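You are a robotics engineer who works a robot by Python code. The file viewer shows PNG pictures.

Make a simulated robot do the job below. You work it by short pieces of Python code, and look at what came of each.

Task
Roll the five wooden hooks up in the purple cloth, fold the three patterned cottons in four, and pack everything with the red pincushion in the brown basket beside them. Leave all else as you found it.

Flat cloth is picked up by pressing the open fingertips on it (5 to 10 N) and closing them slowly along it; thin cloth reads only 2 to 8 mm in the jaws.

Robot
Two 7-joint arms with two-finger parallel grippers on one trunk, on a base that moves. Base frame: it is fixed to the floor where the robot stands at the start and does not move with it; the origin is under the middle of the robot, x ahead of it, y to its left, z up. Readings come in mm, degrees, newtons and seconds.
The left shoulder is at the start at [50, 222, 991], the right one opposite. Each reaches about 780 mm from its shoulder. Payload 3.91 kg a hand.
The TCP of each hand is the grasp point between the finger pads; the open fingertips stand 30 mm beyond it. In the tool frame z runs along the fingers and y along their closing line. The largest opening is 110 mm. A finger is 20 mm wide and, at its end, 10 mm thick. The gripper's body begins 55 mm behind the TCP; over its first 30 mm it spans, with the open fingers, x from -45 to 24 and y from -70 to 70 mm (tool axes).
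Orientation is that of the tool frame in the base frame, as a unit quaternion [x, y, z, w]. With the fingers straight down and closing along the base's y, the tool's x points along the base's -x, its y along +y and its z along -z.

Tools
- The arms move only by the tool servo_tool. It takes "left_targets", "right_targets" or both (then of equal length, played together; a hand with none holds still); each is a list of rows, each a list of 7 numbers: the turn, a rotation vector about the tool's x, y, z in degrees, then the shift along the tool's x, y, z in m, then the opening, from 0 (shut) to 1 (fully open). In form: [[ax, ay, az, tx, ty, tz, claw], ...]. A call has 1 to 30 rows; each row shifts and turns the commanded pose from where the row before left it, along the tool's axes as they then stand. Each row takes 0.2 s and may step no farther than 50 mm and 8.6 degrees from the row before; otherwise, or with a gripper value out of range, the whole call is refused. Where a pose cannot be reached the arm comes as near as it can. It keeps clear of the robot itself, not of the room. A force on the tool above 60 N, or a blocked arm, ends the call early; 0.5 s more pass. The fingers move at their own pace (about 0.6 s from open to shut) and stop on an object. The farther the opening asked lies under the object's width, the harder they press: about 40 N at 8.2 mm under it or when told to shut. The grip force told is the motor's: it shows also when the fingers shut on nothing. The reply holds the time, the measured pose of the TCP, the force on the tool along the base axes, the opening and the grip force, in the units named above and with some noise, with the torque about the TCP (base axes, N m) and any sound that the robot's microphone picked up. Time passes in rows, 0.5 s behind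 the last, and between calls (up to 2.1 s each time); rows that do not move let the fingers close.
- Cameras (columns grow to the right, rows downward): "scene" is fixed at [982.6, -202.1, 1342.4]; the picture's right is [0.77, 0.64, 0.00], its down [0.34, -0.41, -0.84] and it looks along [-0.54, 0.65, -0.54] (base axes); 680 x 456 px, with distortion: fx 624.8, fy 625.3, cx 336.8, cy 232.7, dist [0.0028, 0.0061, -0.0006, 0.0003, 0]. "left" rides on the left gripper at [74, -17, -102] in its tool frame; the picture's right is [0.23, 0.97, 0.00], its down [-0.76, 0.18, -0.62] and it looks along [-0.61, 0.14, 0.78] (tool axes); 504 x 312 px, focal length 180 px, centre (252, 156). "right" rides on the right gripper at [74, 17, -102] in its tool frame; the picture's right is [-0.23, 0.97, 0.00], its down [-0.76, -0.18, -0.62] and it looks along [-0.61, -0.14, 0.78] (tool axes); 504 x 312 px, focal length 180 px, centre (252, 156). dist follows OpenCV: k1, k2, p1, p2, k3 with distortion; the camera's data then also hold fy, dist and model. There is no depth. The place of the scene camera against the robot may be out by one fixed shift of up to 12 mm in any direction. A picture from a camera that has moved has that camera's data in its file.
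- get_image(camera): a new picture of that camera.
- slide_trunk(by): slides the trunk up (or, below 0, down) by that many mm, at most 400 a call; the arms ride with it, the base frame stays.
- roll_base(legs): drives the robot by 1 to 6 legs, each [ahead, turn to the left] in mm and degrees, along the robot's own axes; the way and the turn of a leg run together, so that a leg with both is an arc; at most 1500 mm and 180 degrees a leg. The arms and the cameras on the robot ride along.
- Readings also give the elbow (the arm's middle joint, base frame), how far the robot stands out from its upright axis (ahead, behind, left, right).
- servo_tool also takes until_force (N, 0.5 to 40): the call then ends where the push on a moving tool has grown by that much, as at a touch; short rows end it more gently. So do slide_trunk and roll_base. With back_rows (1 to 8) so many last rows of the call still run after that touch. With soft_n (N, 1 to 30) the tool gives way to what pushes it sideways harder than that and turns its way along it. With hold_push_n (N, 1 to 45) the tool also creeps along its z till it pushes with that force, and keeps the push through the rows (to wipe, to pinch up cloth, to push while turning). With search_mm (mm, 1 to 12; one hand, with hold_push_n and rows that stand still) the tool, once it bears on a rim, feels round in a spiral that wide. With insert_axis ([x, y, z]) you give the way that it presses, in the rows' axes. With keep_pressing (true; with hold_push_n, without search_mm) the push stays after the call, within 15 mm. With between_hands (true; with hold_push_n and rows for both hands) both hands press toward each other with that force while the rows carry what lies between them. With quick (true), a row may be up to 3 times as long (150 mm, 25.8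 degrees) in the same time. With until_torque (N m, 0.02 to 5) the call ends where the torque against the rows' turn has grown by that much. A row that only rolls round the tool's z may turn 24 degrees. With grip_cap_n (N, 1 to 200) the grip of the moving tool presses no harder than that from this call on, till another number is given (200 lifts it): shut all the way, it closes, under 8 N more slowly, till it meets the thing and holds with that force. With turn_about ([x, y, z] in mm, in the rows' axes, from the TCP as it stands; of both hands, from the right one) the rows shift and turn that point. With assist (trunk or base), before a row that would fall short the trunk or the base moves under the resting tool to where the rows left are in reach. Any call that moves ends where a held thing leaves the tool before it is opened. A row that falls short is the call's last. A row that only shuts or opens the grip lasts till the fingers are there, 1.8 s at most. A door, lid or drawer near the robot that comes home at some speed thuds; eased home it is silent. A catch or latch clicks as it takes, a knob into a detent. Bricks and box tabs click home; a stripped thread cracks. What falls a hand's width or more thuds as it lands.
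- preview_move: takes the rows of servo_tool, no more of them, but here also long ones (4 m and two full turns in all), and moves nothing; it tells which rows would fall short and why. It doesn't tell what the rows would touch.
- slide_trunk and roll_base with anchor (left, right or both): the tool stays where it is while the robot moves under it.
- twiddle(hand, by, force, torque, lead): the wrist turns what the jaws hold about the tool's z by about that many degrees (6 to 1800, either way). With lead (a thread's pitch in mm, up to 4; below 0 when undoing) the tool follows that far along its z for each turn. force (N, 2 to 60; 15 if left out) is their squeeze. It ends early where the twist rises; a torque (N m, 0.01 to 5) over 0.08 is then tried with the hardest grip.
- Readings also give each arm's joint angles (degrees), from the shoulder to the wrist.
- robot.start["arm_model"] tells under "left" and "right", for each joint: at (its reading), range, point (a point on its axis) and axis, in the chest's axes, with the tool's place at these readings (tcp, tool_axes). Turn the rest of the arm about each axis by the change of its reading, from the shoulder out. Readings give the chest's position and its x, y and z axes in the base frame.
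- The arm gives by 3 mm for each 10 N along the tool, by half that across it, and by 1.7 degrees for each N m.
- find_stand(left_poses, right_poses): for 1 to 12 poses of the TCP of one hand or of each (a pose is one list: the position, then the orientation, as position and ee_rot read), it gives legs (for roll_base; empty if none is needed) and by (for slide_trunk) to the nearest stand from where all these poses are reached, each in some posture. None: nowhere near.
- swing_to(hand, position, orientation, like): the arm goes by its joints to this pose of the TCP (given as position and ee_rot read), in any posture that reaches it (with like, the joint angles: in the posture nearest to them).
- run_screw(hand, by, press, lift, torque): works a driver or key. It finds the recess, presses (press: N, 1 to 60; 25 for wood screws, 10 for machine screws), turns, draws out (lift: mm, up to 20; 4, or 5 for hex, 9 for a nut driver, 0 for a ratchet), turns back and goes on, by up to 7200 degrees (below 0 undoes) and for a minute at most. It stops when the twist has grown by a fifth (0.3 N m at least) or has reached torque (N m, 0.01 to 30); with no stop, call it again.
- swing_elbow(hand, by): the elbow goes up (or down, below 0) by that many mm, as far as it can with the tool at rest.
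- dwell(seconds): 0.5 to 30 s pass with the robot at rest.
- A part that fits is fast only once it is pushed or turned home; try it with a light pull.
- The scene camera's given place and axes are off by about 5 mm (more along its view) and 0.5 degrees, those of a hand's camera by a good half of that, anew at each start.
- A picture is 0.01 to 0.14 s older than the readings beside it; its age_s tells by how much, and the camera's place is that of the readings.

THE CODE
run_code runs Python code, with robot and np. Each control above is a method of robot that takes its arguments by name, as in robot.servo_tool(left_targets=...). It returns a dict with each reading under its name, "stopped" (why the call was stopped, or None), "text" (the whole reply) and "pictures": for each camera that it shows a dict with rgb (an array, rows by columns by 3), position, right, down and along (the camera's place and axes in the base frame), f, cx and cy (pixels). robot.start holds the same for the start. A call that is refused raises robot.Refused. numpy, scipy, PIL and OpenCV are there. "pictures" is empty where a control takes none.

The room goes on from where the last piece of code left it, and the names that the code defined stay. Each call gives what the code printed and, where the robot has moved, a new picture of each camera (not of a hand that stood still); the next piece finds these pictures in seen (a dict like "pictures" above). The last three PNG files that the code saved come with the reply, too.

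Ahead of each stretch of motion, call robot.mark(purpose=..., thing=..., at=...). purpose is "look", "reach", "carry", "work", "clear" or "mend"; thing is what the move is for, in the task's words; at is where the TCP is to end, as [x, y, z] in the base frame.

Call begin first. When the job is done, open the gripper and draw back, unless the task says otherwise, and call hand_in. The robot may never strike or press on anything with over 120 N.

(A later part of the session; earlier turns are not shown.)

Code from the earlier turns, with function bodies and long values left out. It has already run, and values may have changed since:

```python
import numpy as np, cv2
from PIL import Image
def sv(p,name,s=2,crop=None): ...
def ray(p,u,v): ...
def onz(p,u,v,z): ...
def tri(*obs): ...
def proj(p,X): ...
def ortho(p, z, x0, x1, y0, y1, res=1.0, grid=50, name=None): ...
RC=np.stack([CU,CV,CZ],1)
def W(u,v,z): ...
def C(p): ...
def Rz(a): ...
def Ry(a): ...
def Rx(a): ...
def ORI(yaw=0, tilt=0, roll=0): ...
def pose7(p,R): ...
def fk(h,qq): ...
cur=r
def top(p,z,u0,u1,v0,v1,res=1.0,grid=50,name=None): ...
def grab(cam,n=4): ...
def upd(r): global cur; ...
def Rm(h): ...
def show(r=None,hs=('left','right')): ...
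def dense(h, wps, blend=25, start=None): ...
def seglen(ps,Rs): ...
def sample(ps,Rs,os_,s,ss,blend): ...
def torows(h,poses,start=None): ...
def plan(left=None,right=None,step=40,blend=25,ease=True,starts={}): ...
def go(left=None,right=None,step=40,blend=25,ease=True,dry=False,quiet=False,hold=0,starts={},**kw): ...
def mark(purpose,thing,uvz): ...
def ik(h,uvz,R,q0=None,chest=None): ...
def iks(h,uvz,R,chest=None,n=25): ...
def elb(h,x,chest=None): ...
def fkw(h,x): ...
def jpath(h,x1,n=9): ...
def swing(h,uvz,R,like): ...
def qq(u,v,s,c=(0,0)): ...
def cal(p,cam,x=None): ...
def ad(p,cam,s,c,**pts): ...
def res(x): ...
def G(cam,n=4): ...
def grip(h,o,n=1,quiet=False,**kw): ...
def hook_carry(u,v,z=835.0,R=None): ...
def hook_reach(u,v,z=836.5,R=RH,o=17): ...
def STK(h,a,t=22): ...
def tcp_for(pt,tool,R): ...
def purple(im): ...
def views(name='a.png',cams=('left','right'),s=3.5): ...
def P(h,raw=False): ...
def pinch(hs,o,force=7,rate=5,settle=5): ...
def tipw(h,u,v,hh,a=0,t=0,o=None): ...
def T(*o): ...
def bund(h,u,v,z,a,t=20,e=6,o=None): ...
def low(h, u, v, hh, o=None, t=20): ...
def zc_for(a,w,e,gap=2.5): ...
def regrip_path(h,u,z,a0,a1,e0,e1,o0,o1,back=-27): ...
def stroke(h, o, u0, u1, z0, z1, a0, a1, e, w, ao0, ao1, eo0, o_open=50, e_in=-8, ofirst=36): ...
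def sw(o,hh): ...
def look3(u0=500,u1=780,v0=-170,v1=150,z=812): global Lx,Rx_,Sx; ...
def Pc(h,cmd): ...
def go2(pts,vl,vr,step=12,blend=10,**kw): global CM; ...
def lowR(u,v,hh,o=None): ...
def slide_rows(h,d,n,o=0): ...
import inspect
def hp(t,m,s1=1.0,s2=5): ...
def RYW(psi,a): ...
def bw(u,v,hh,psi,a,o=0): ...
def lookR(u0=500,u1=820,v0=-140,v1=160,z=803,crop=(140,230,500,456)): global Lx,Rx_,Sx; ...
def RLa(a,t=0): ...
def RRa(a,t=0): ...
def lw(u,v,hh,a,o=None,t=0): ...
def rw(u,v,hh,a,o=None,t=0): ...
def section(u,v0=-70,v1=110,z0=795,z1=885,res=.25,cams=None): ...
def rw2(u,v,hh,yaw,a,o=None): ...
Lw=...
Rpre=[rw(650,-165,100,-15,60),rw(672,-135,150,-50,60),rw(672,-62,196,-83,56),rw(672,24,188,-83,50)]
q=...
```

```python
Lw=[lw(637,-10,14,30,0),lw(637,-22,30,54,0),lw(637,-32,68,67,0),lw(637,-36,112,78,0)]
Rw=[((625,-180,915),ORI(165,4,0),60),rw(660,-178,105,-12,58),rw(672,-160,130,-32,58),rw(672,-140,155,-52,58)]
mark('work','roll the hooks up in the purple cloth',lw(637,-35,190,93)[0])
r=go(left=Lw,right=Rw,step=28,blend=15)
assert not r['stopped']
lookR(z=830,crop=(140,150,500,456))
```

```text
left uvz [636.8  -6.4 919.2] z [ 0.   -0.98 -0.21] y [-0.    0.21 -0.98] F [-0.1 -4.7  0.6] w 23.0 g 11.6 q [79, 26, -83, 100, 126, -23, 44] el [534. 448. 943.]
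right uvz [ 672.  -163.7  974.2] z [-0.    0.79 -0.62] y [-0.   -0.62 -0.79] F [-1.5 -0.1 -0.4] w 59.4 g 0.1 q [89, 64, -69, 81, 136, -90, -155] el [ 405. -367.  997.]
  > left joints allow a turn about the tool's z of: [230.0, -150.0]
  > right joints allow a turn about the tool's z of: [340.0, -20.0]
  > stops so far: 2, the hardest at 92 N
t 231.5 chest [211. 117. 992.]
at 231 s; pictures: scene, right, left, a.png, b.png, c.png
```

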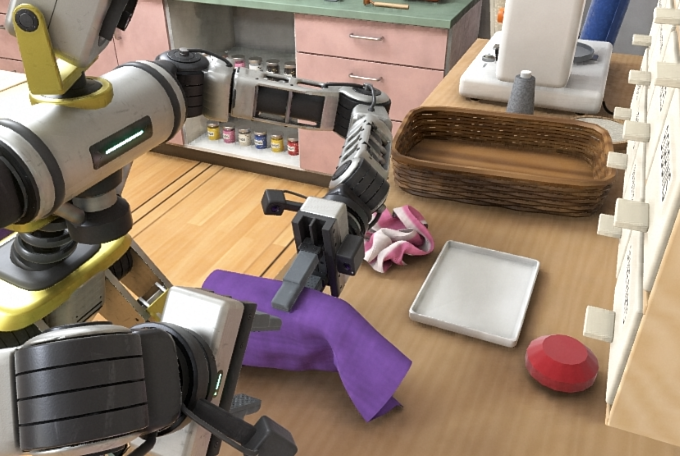

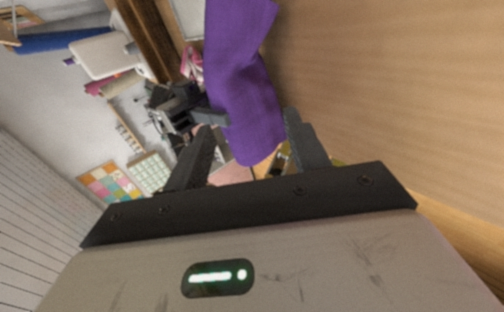

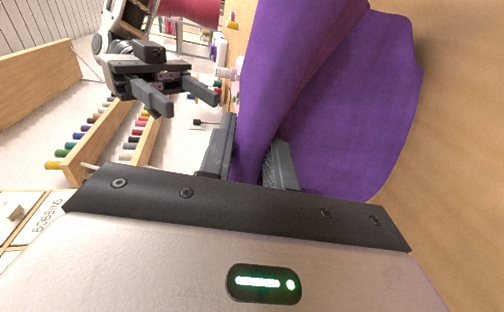

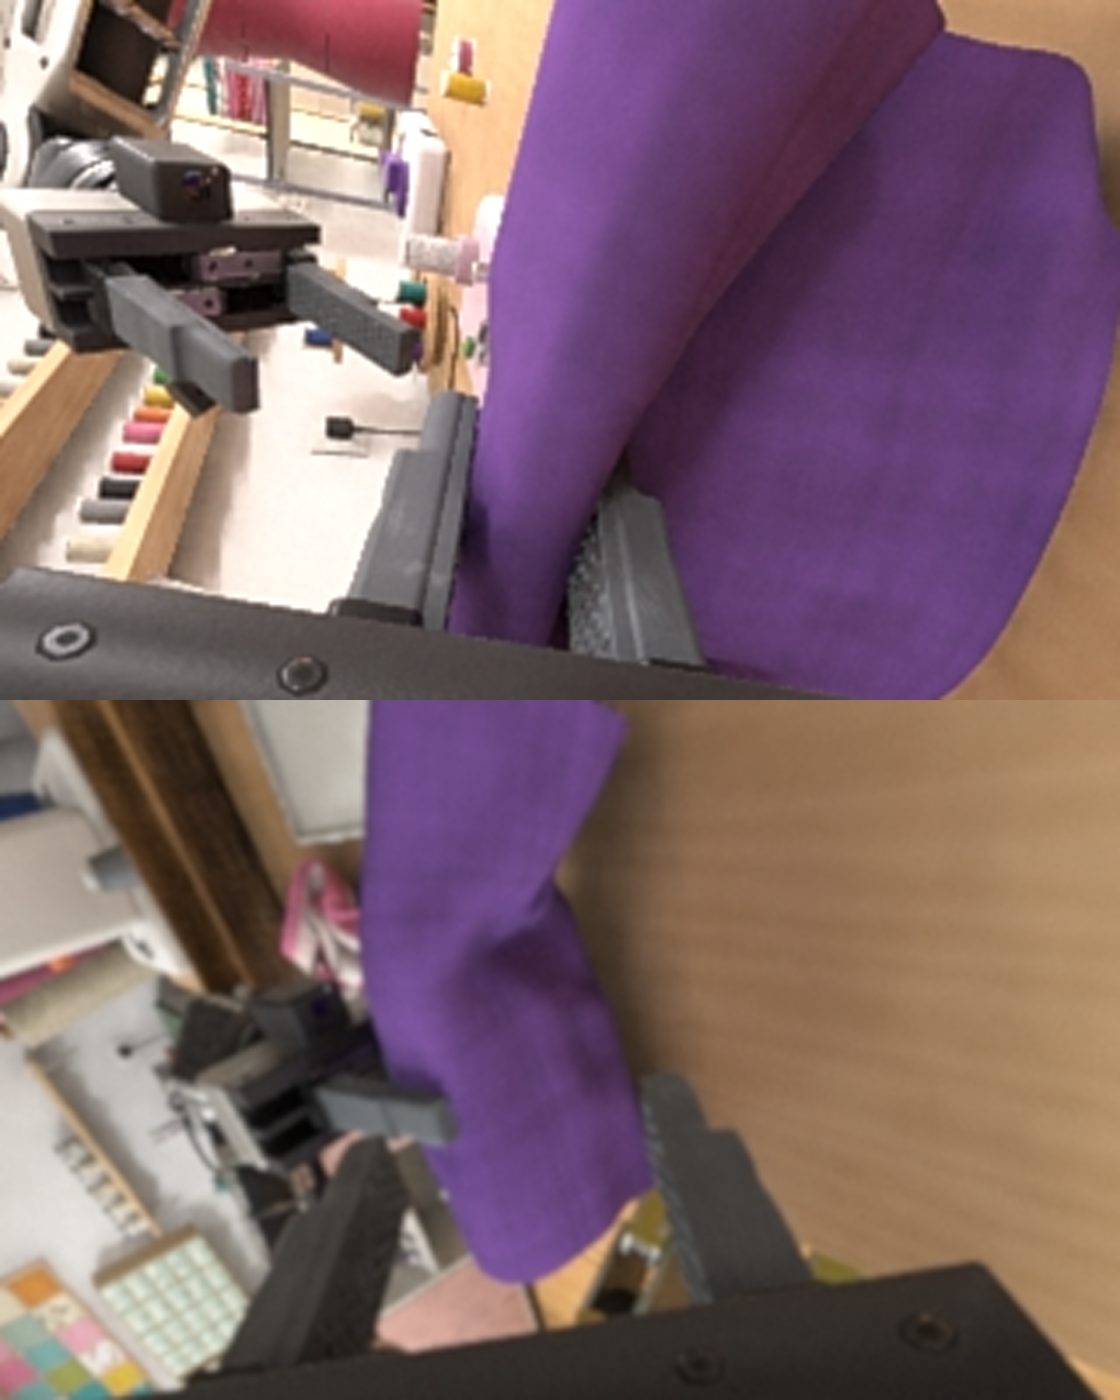

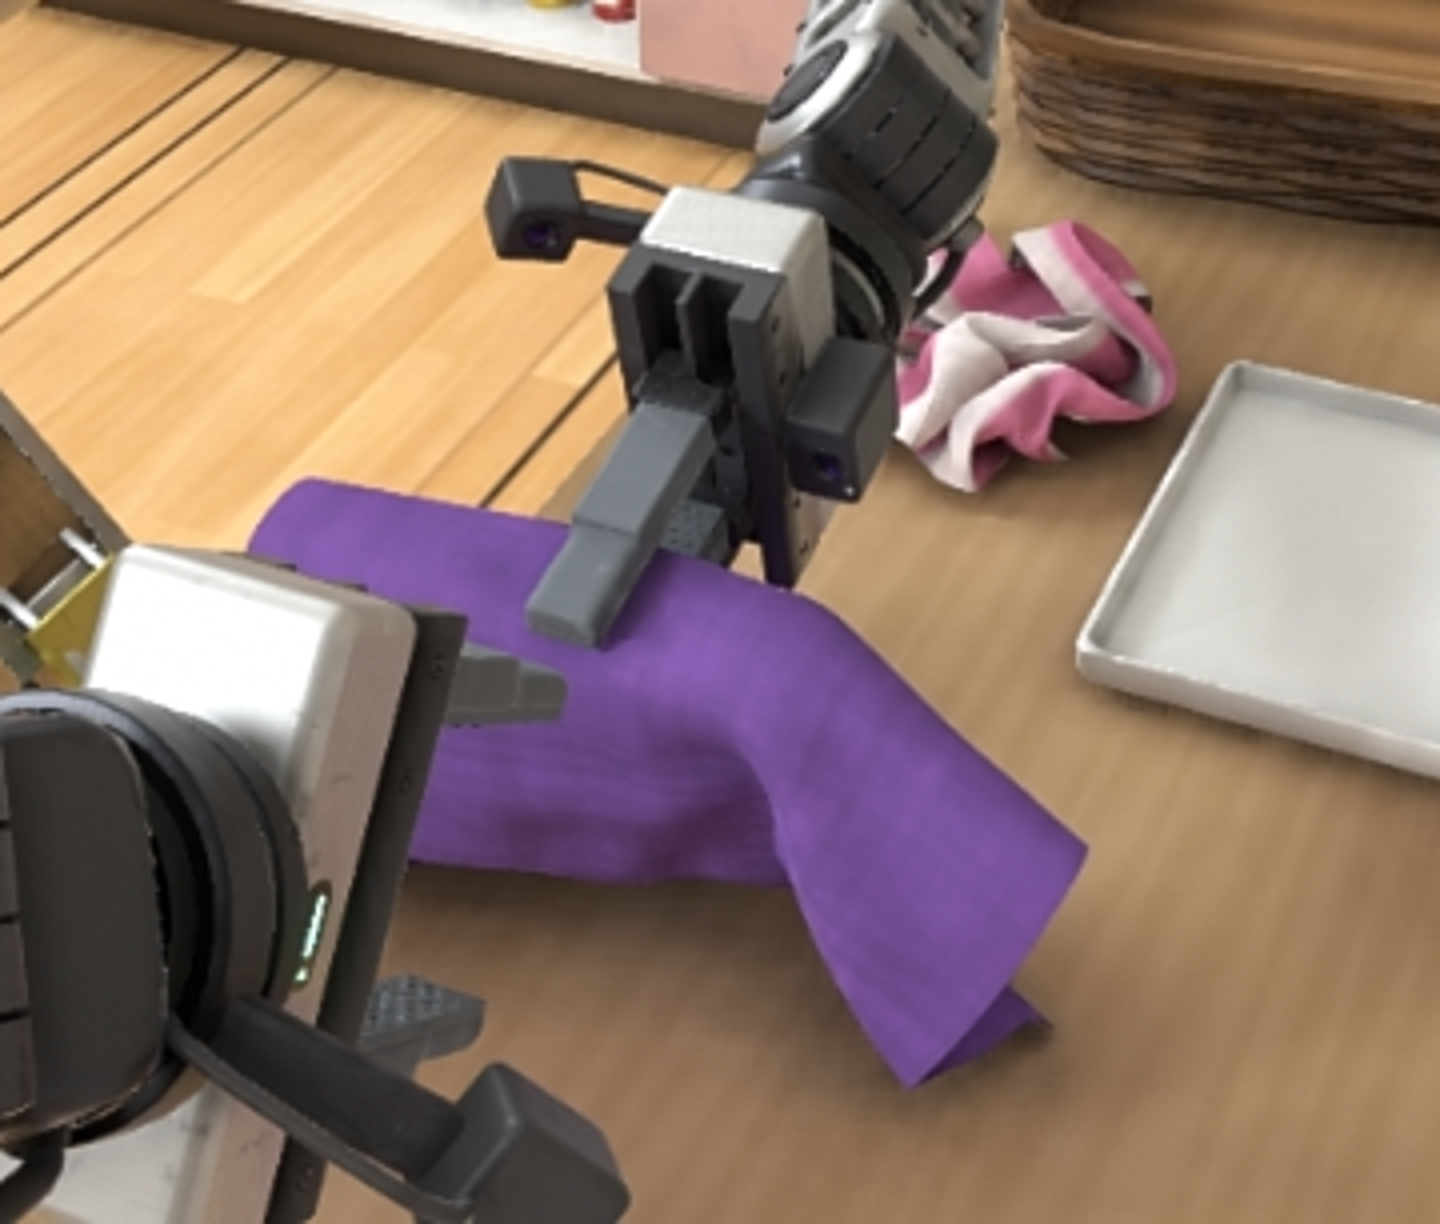

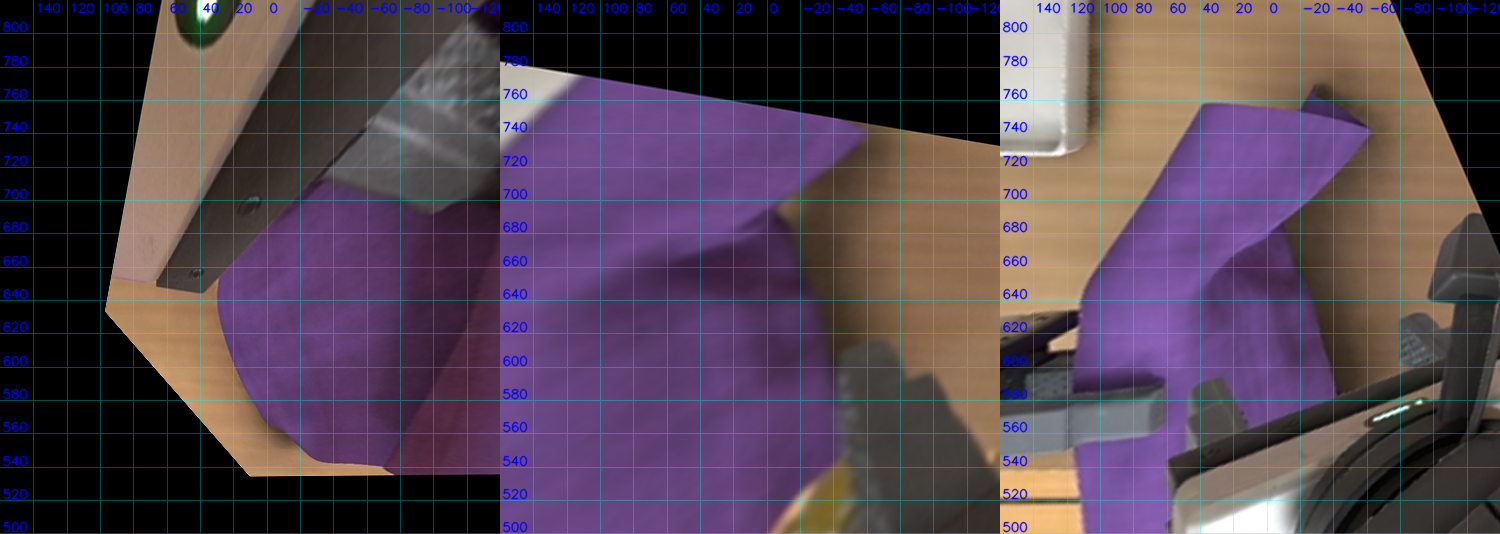

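```python
Lw=[lw(637,-36,150,87,0),lw(637,-32,180,93,0)]
Rw=[rw(640,-118,178,-70,60),rw(604,-80,186,-83,62)]
r=go(left=Lw,right=Rw,step=30,blend=15)
assert not r['stopped']
lookR(z=830,crop=(140,150,500,456))
Image.fromarray(np.hstack([section(604,-110,70,900,1030,.3),section(660,-110,70,900,1030,.3)])).save('c.png')
```

```text
left uvz [636.1  -2.1 980.2] z [-0.   -1.    0.06] y [ 0.01 -0.06 -1.  ] F [ 0.2 -4.9  1.4] w 23.0 g 11.3 q [69, 24, -68, 100, 134, -23, 32] el [525. 444. 900.]
right uvz [ 604.  -109.8  990.8] z [ 0.    0.99 -0.13] y [-0.   -0.13 -0.99] F [-1.2 -1.8  0.3] w 62.4 g 0.1 q [55, 76, -46, 103, 162, -69, -164] el [ 336. -392.  957.]
  > left joints allow a turn about the tool's z of: [220.0, -160.0]
  > right joints allow a turn about the tool's z of: [330.0, -10.0]
  > stops so far: 2, the hardest at 92 N
t 233.3 chest [211. 117. 994.]
at 234 s; pictures: scene, right, left, a.png, b.png, c.png
```

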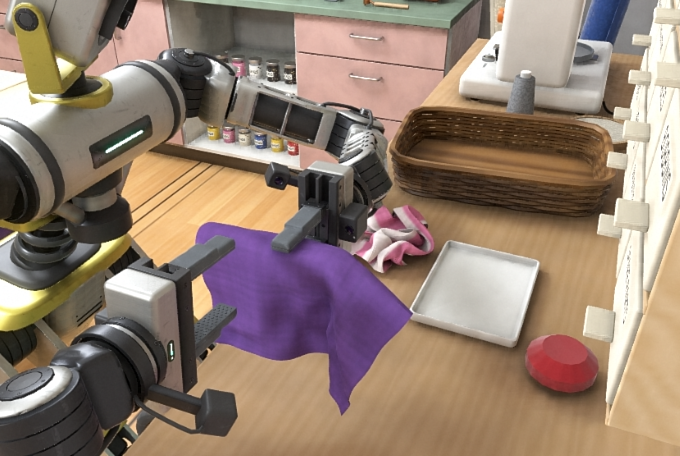

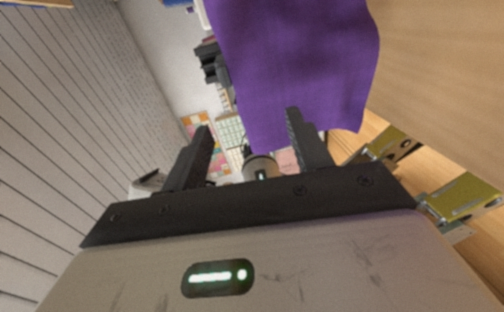

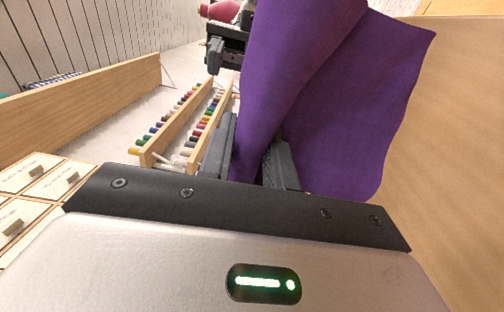

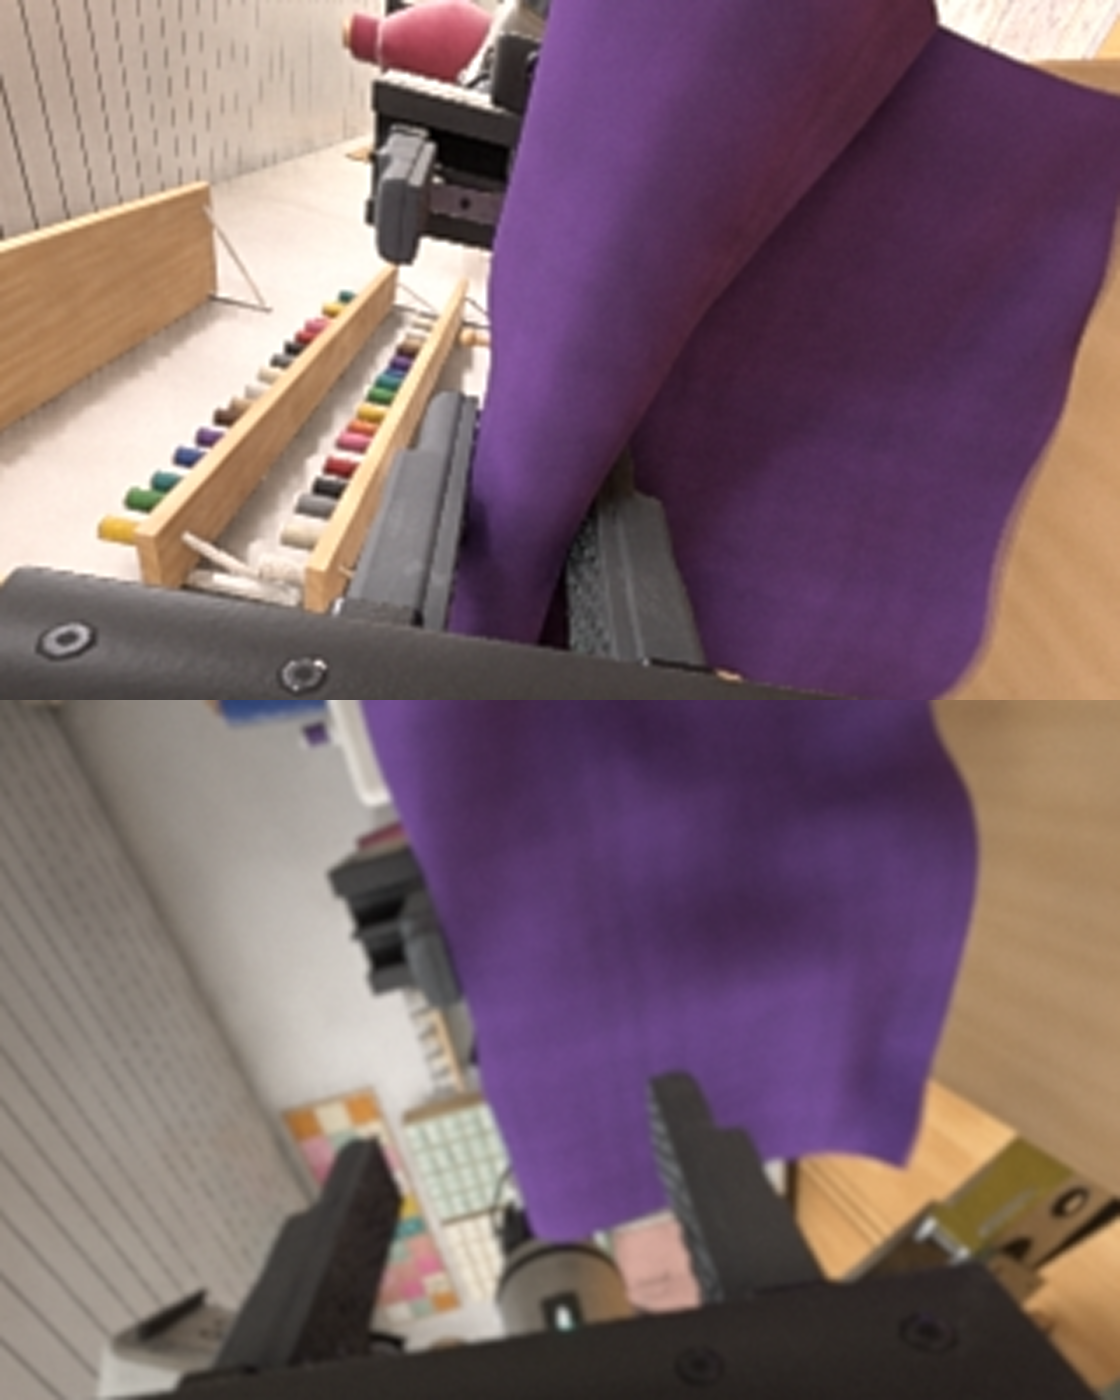

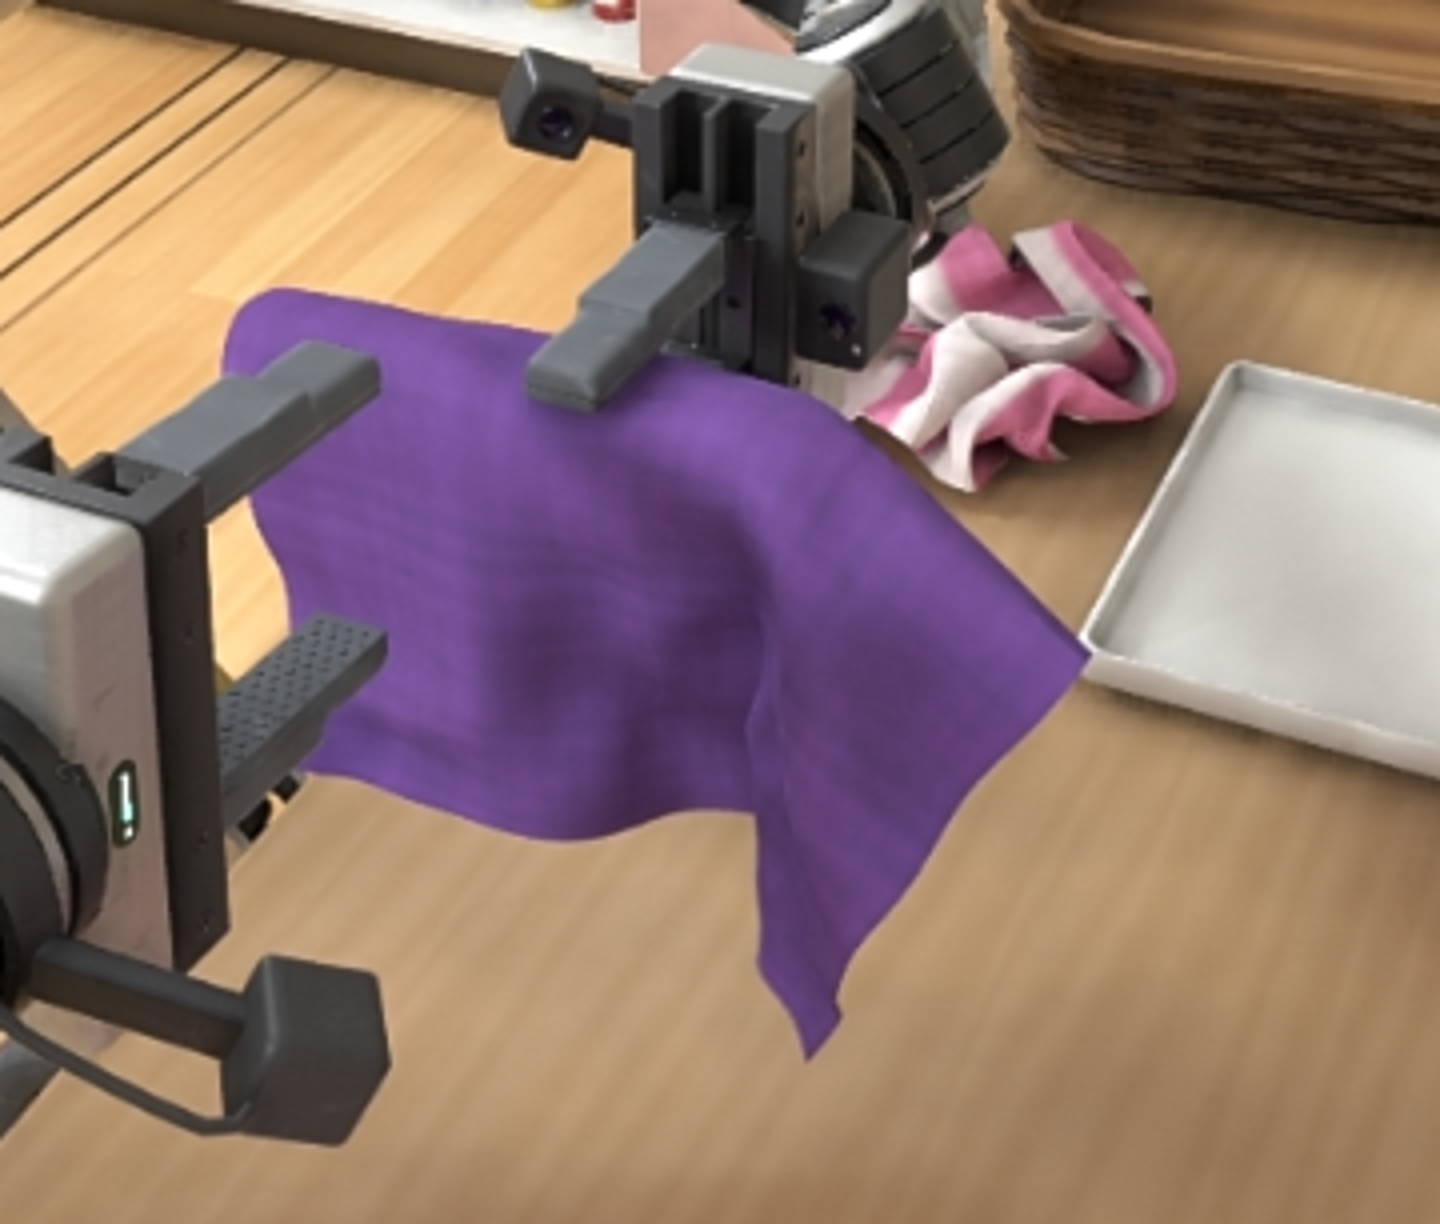

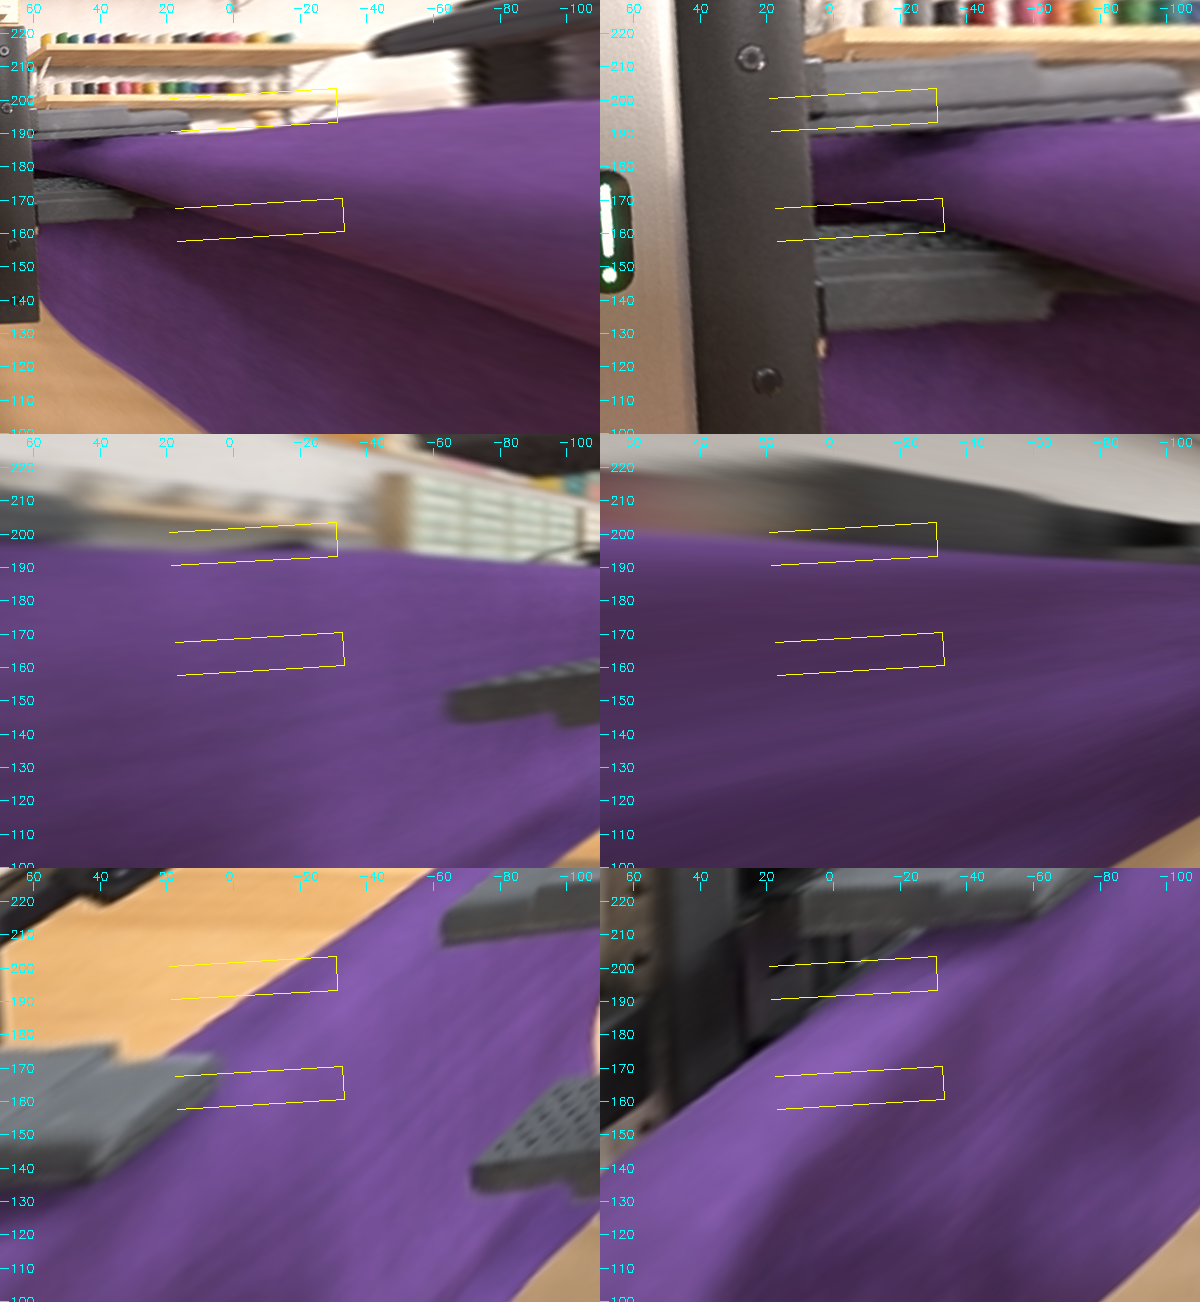

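```python
mark('work','roll the hooks up in the purple cloth',rw(604,7,177.5,-83)[0])
r=go(right=[rw(604,-40,183,-83,60),rw(604,7,177.5,-83,52)],step=16,until_force=8)
assert not r['stopped']
r=grip('right',0,1,grip_cap_n=12)
show(r,('left',))
lookR(z=830,crop=(140,150,500,456))
```

```text
right uvz [604.1 -22.  982.6] z [-0.01  0.99 -0.12] y [ 0.   -0.12 -0.99] F [-2.  -1.2 -0.4] w 52.4 g 0.0 q [45, 59, -30, 112, 141, -60, -146] el [ 385. -357.  890.]
  > right joints allow a turn about the tool's z of: [330.0, -40.0]
  > stops so far: 2, the hardest at 92 N
t 238.0 chest [211. 117. 992.]
right uvz [604.  -22.3 981.2] z [-0.01  0.99 -0.12] y [-0.   -0.12 -0.99] F [-1.5 -2.8  0. ] w 23.0 g 7.9 q [44, 59, -30, 112, 141, -60, -146] el [ 384. -357.  889.]
  > right joints allow a turn about the tool's z of: [330.0, -40.0]
  > stops so far: 2, the hardest at 92 N
t 240.6 chest [211. 117. 992.]
left uvz [636.7  -1.5 980.6] z [-0.   -1.    0.06] y [ 0.   -0.06 -1.  ] F [ 0.2 -2.6  6.1] w 22.7 g 12.3 q [69, 24, -68, 100, 134, -23, 32] el [525. 444. 899.]
  > right joints allow a turn about the tool's z of: [330.0, -40.0]
  > stops so far: 2, the hardest at 92 N
t 240.6 chest [211. 117. 992.]
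at 242 s; pictures: scene, right, a.png, b.png, c.png
```

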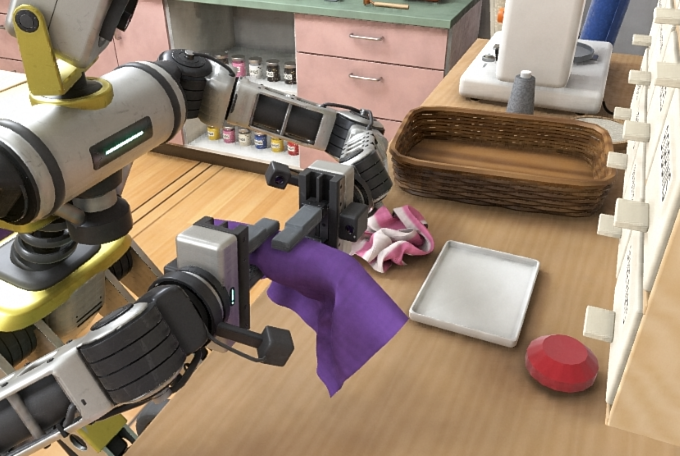

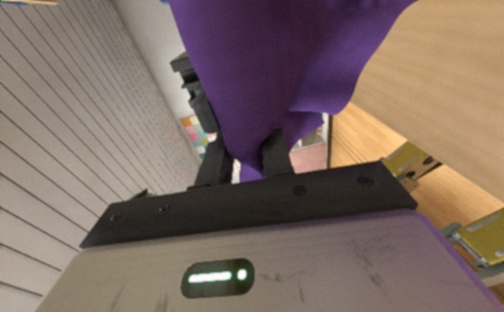

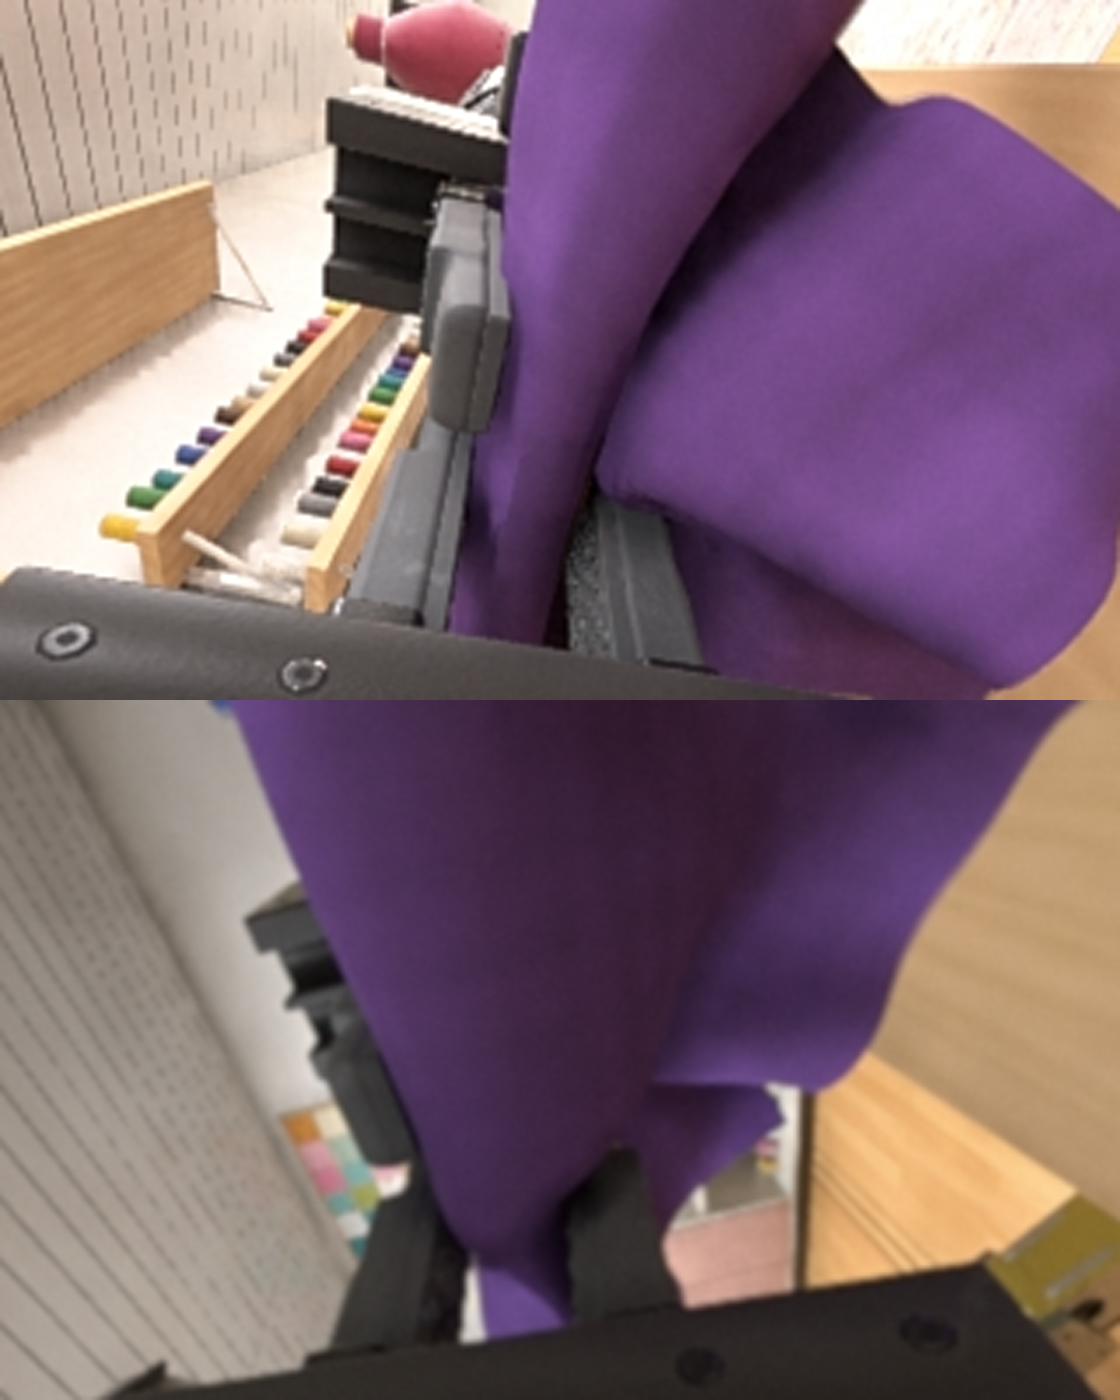

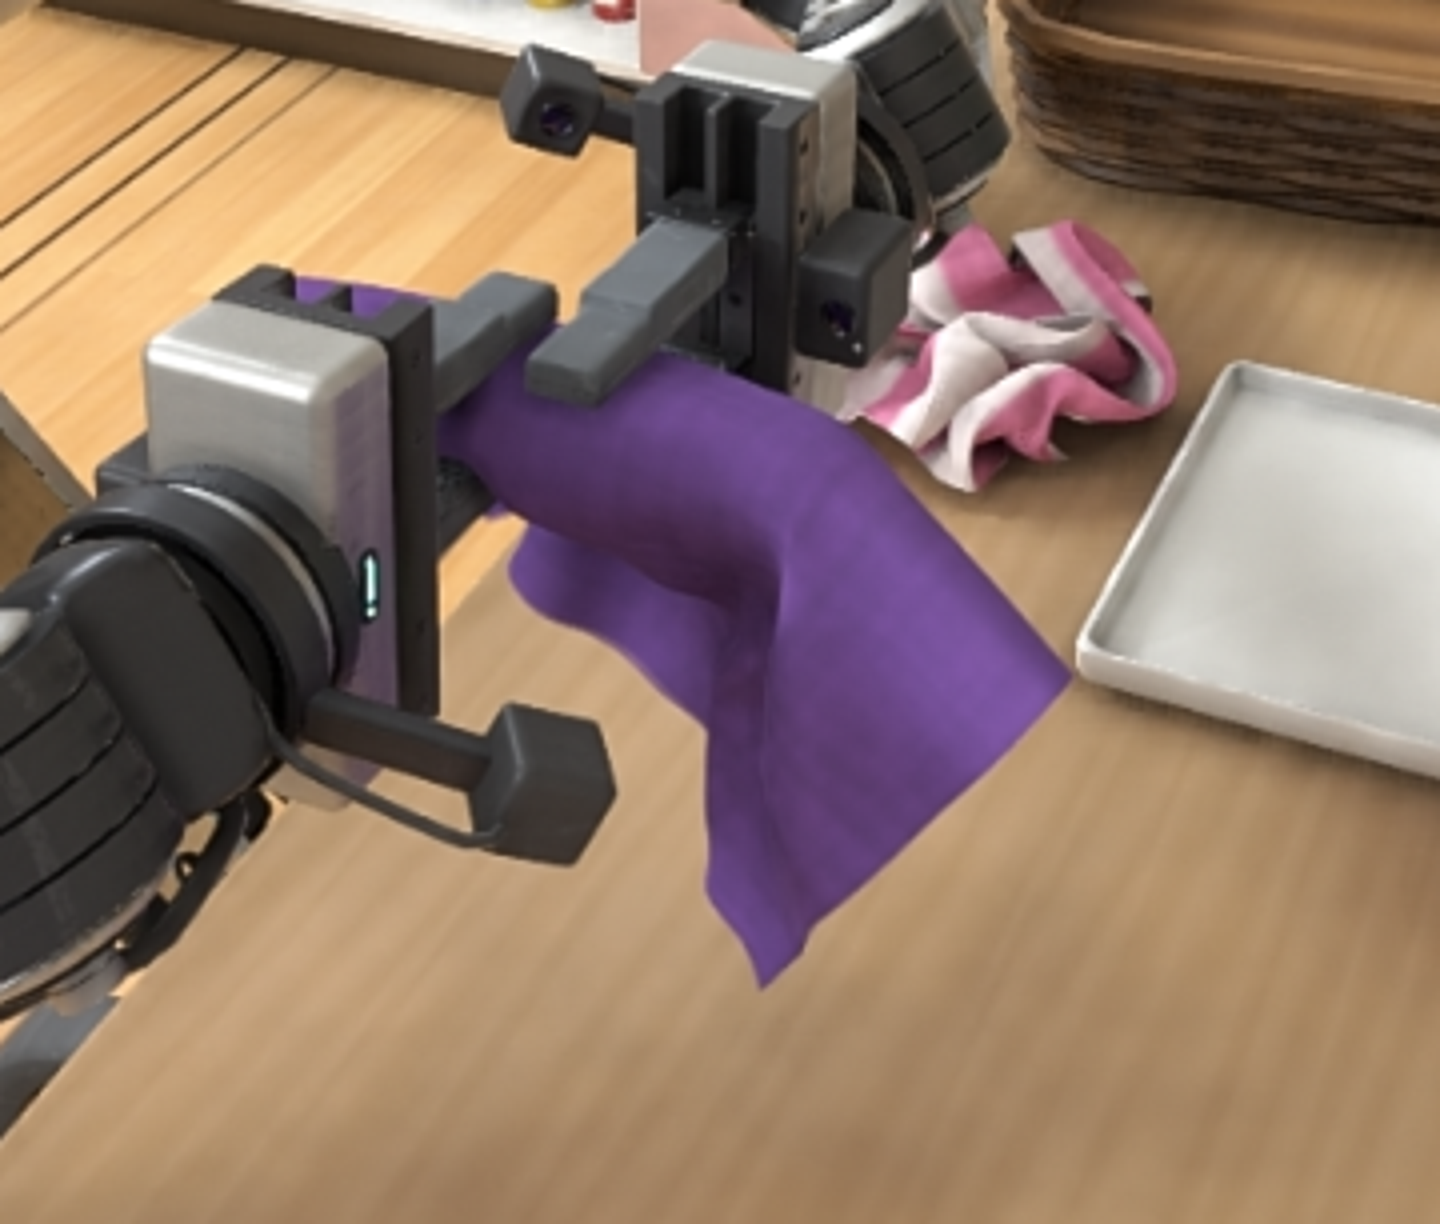

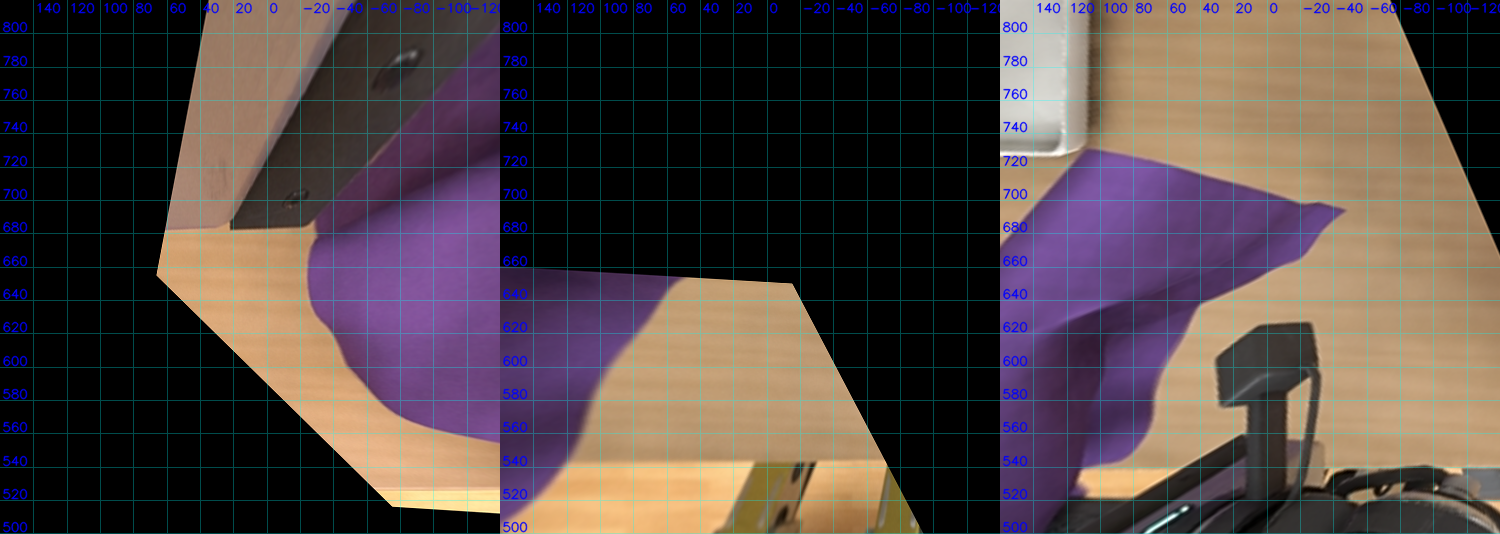

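```python
mark('clear','the purple roll',lw(637,110,180,90)[0])
r=grip('left',42,2,grip_cap_n=200,quiet=True);print(r['left_grip_width'],r['right_grip_width'])
r=go(left=[lw(637,20,177,93,44),lw(638,105,182,88,60)],step=28)
print(r['right_grip_width'])
turn=[rw2(615,0,180,170,-60,0),rw2(630,-10,178,140,-32,0),rw2(645,-20,175,90,0,0),rw2(665,-15,178,40,32,0),rw2(678,-8,180,10,60,0),rw2(682,-5,182,0,84,0)]
q=np.array(cur['right_joint angles'])
for w in turn:
    q,e=ik('right',w[0],w[1],q);p=fkw('right',q)[2];print('R2',q.astype(int),e,'elbow',p[3].round(),'wrist',p[5].round())
print(robot.preview_move(right_targets=torows('right',turn))['text'])
lookR(z=830,crop=(140,150,500,456))
```

```text
41.7 23.0
left uvz [637.5 134.2 983.4] z [ 0.   -1.   -0.04] y [ 0.01  0.04 -1.  ] F [-0.2 -5.1  1.9] w 60.5 g 0.0 q [65, 46, -59, 108, 141, -39, 31] el [465. 541. 910.]
  > left joints allow a turn about the tool's z of: [220.0, -160.0]
  > stops so far: 2, the hardest at 92 N
t 245.5 chest [211. 117. 991.]
23.0
R2 [  65   61  -38  115  120  -68 -118] 0.0 elbow [ 406. -361.  940.] wrist [ 583. -190. 1092.]
R2 [ 90  49 -52 116  97 -93 -71] 0.0 elbow [ 467. -321. 1003.] wrist [ 555. -101. 1168.]
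R2 [ 106   31  -73   89  105 -115  -26] 0.0 elbow [ 513. -243. 1070.] wrist [ 647.  -21. 1196.]
R2 [ 101   31  -73   67  125 -112   11] 0.0 elbow [ 519. -243. 1047.] wrist [ 739. -101. 1167.]
R2 [ 88  49 -67  81 140 -83  28] 0.0 elbow [ 469. -319.  992.] wrist [ 711. -199. 1093.]
R2 [ 70  57 -60  91 155 -63  19] 0.0 elbow [ 429. -346.  940.] wrist [ 683. -224. 1001.]
every row is in reach
at 247 s; pictures: scene, left, a.png, b.png, c.png
```

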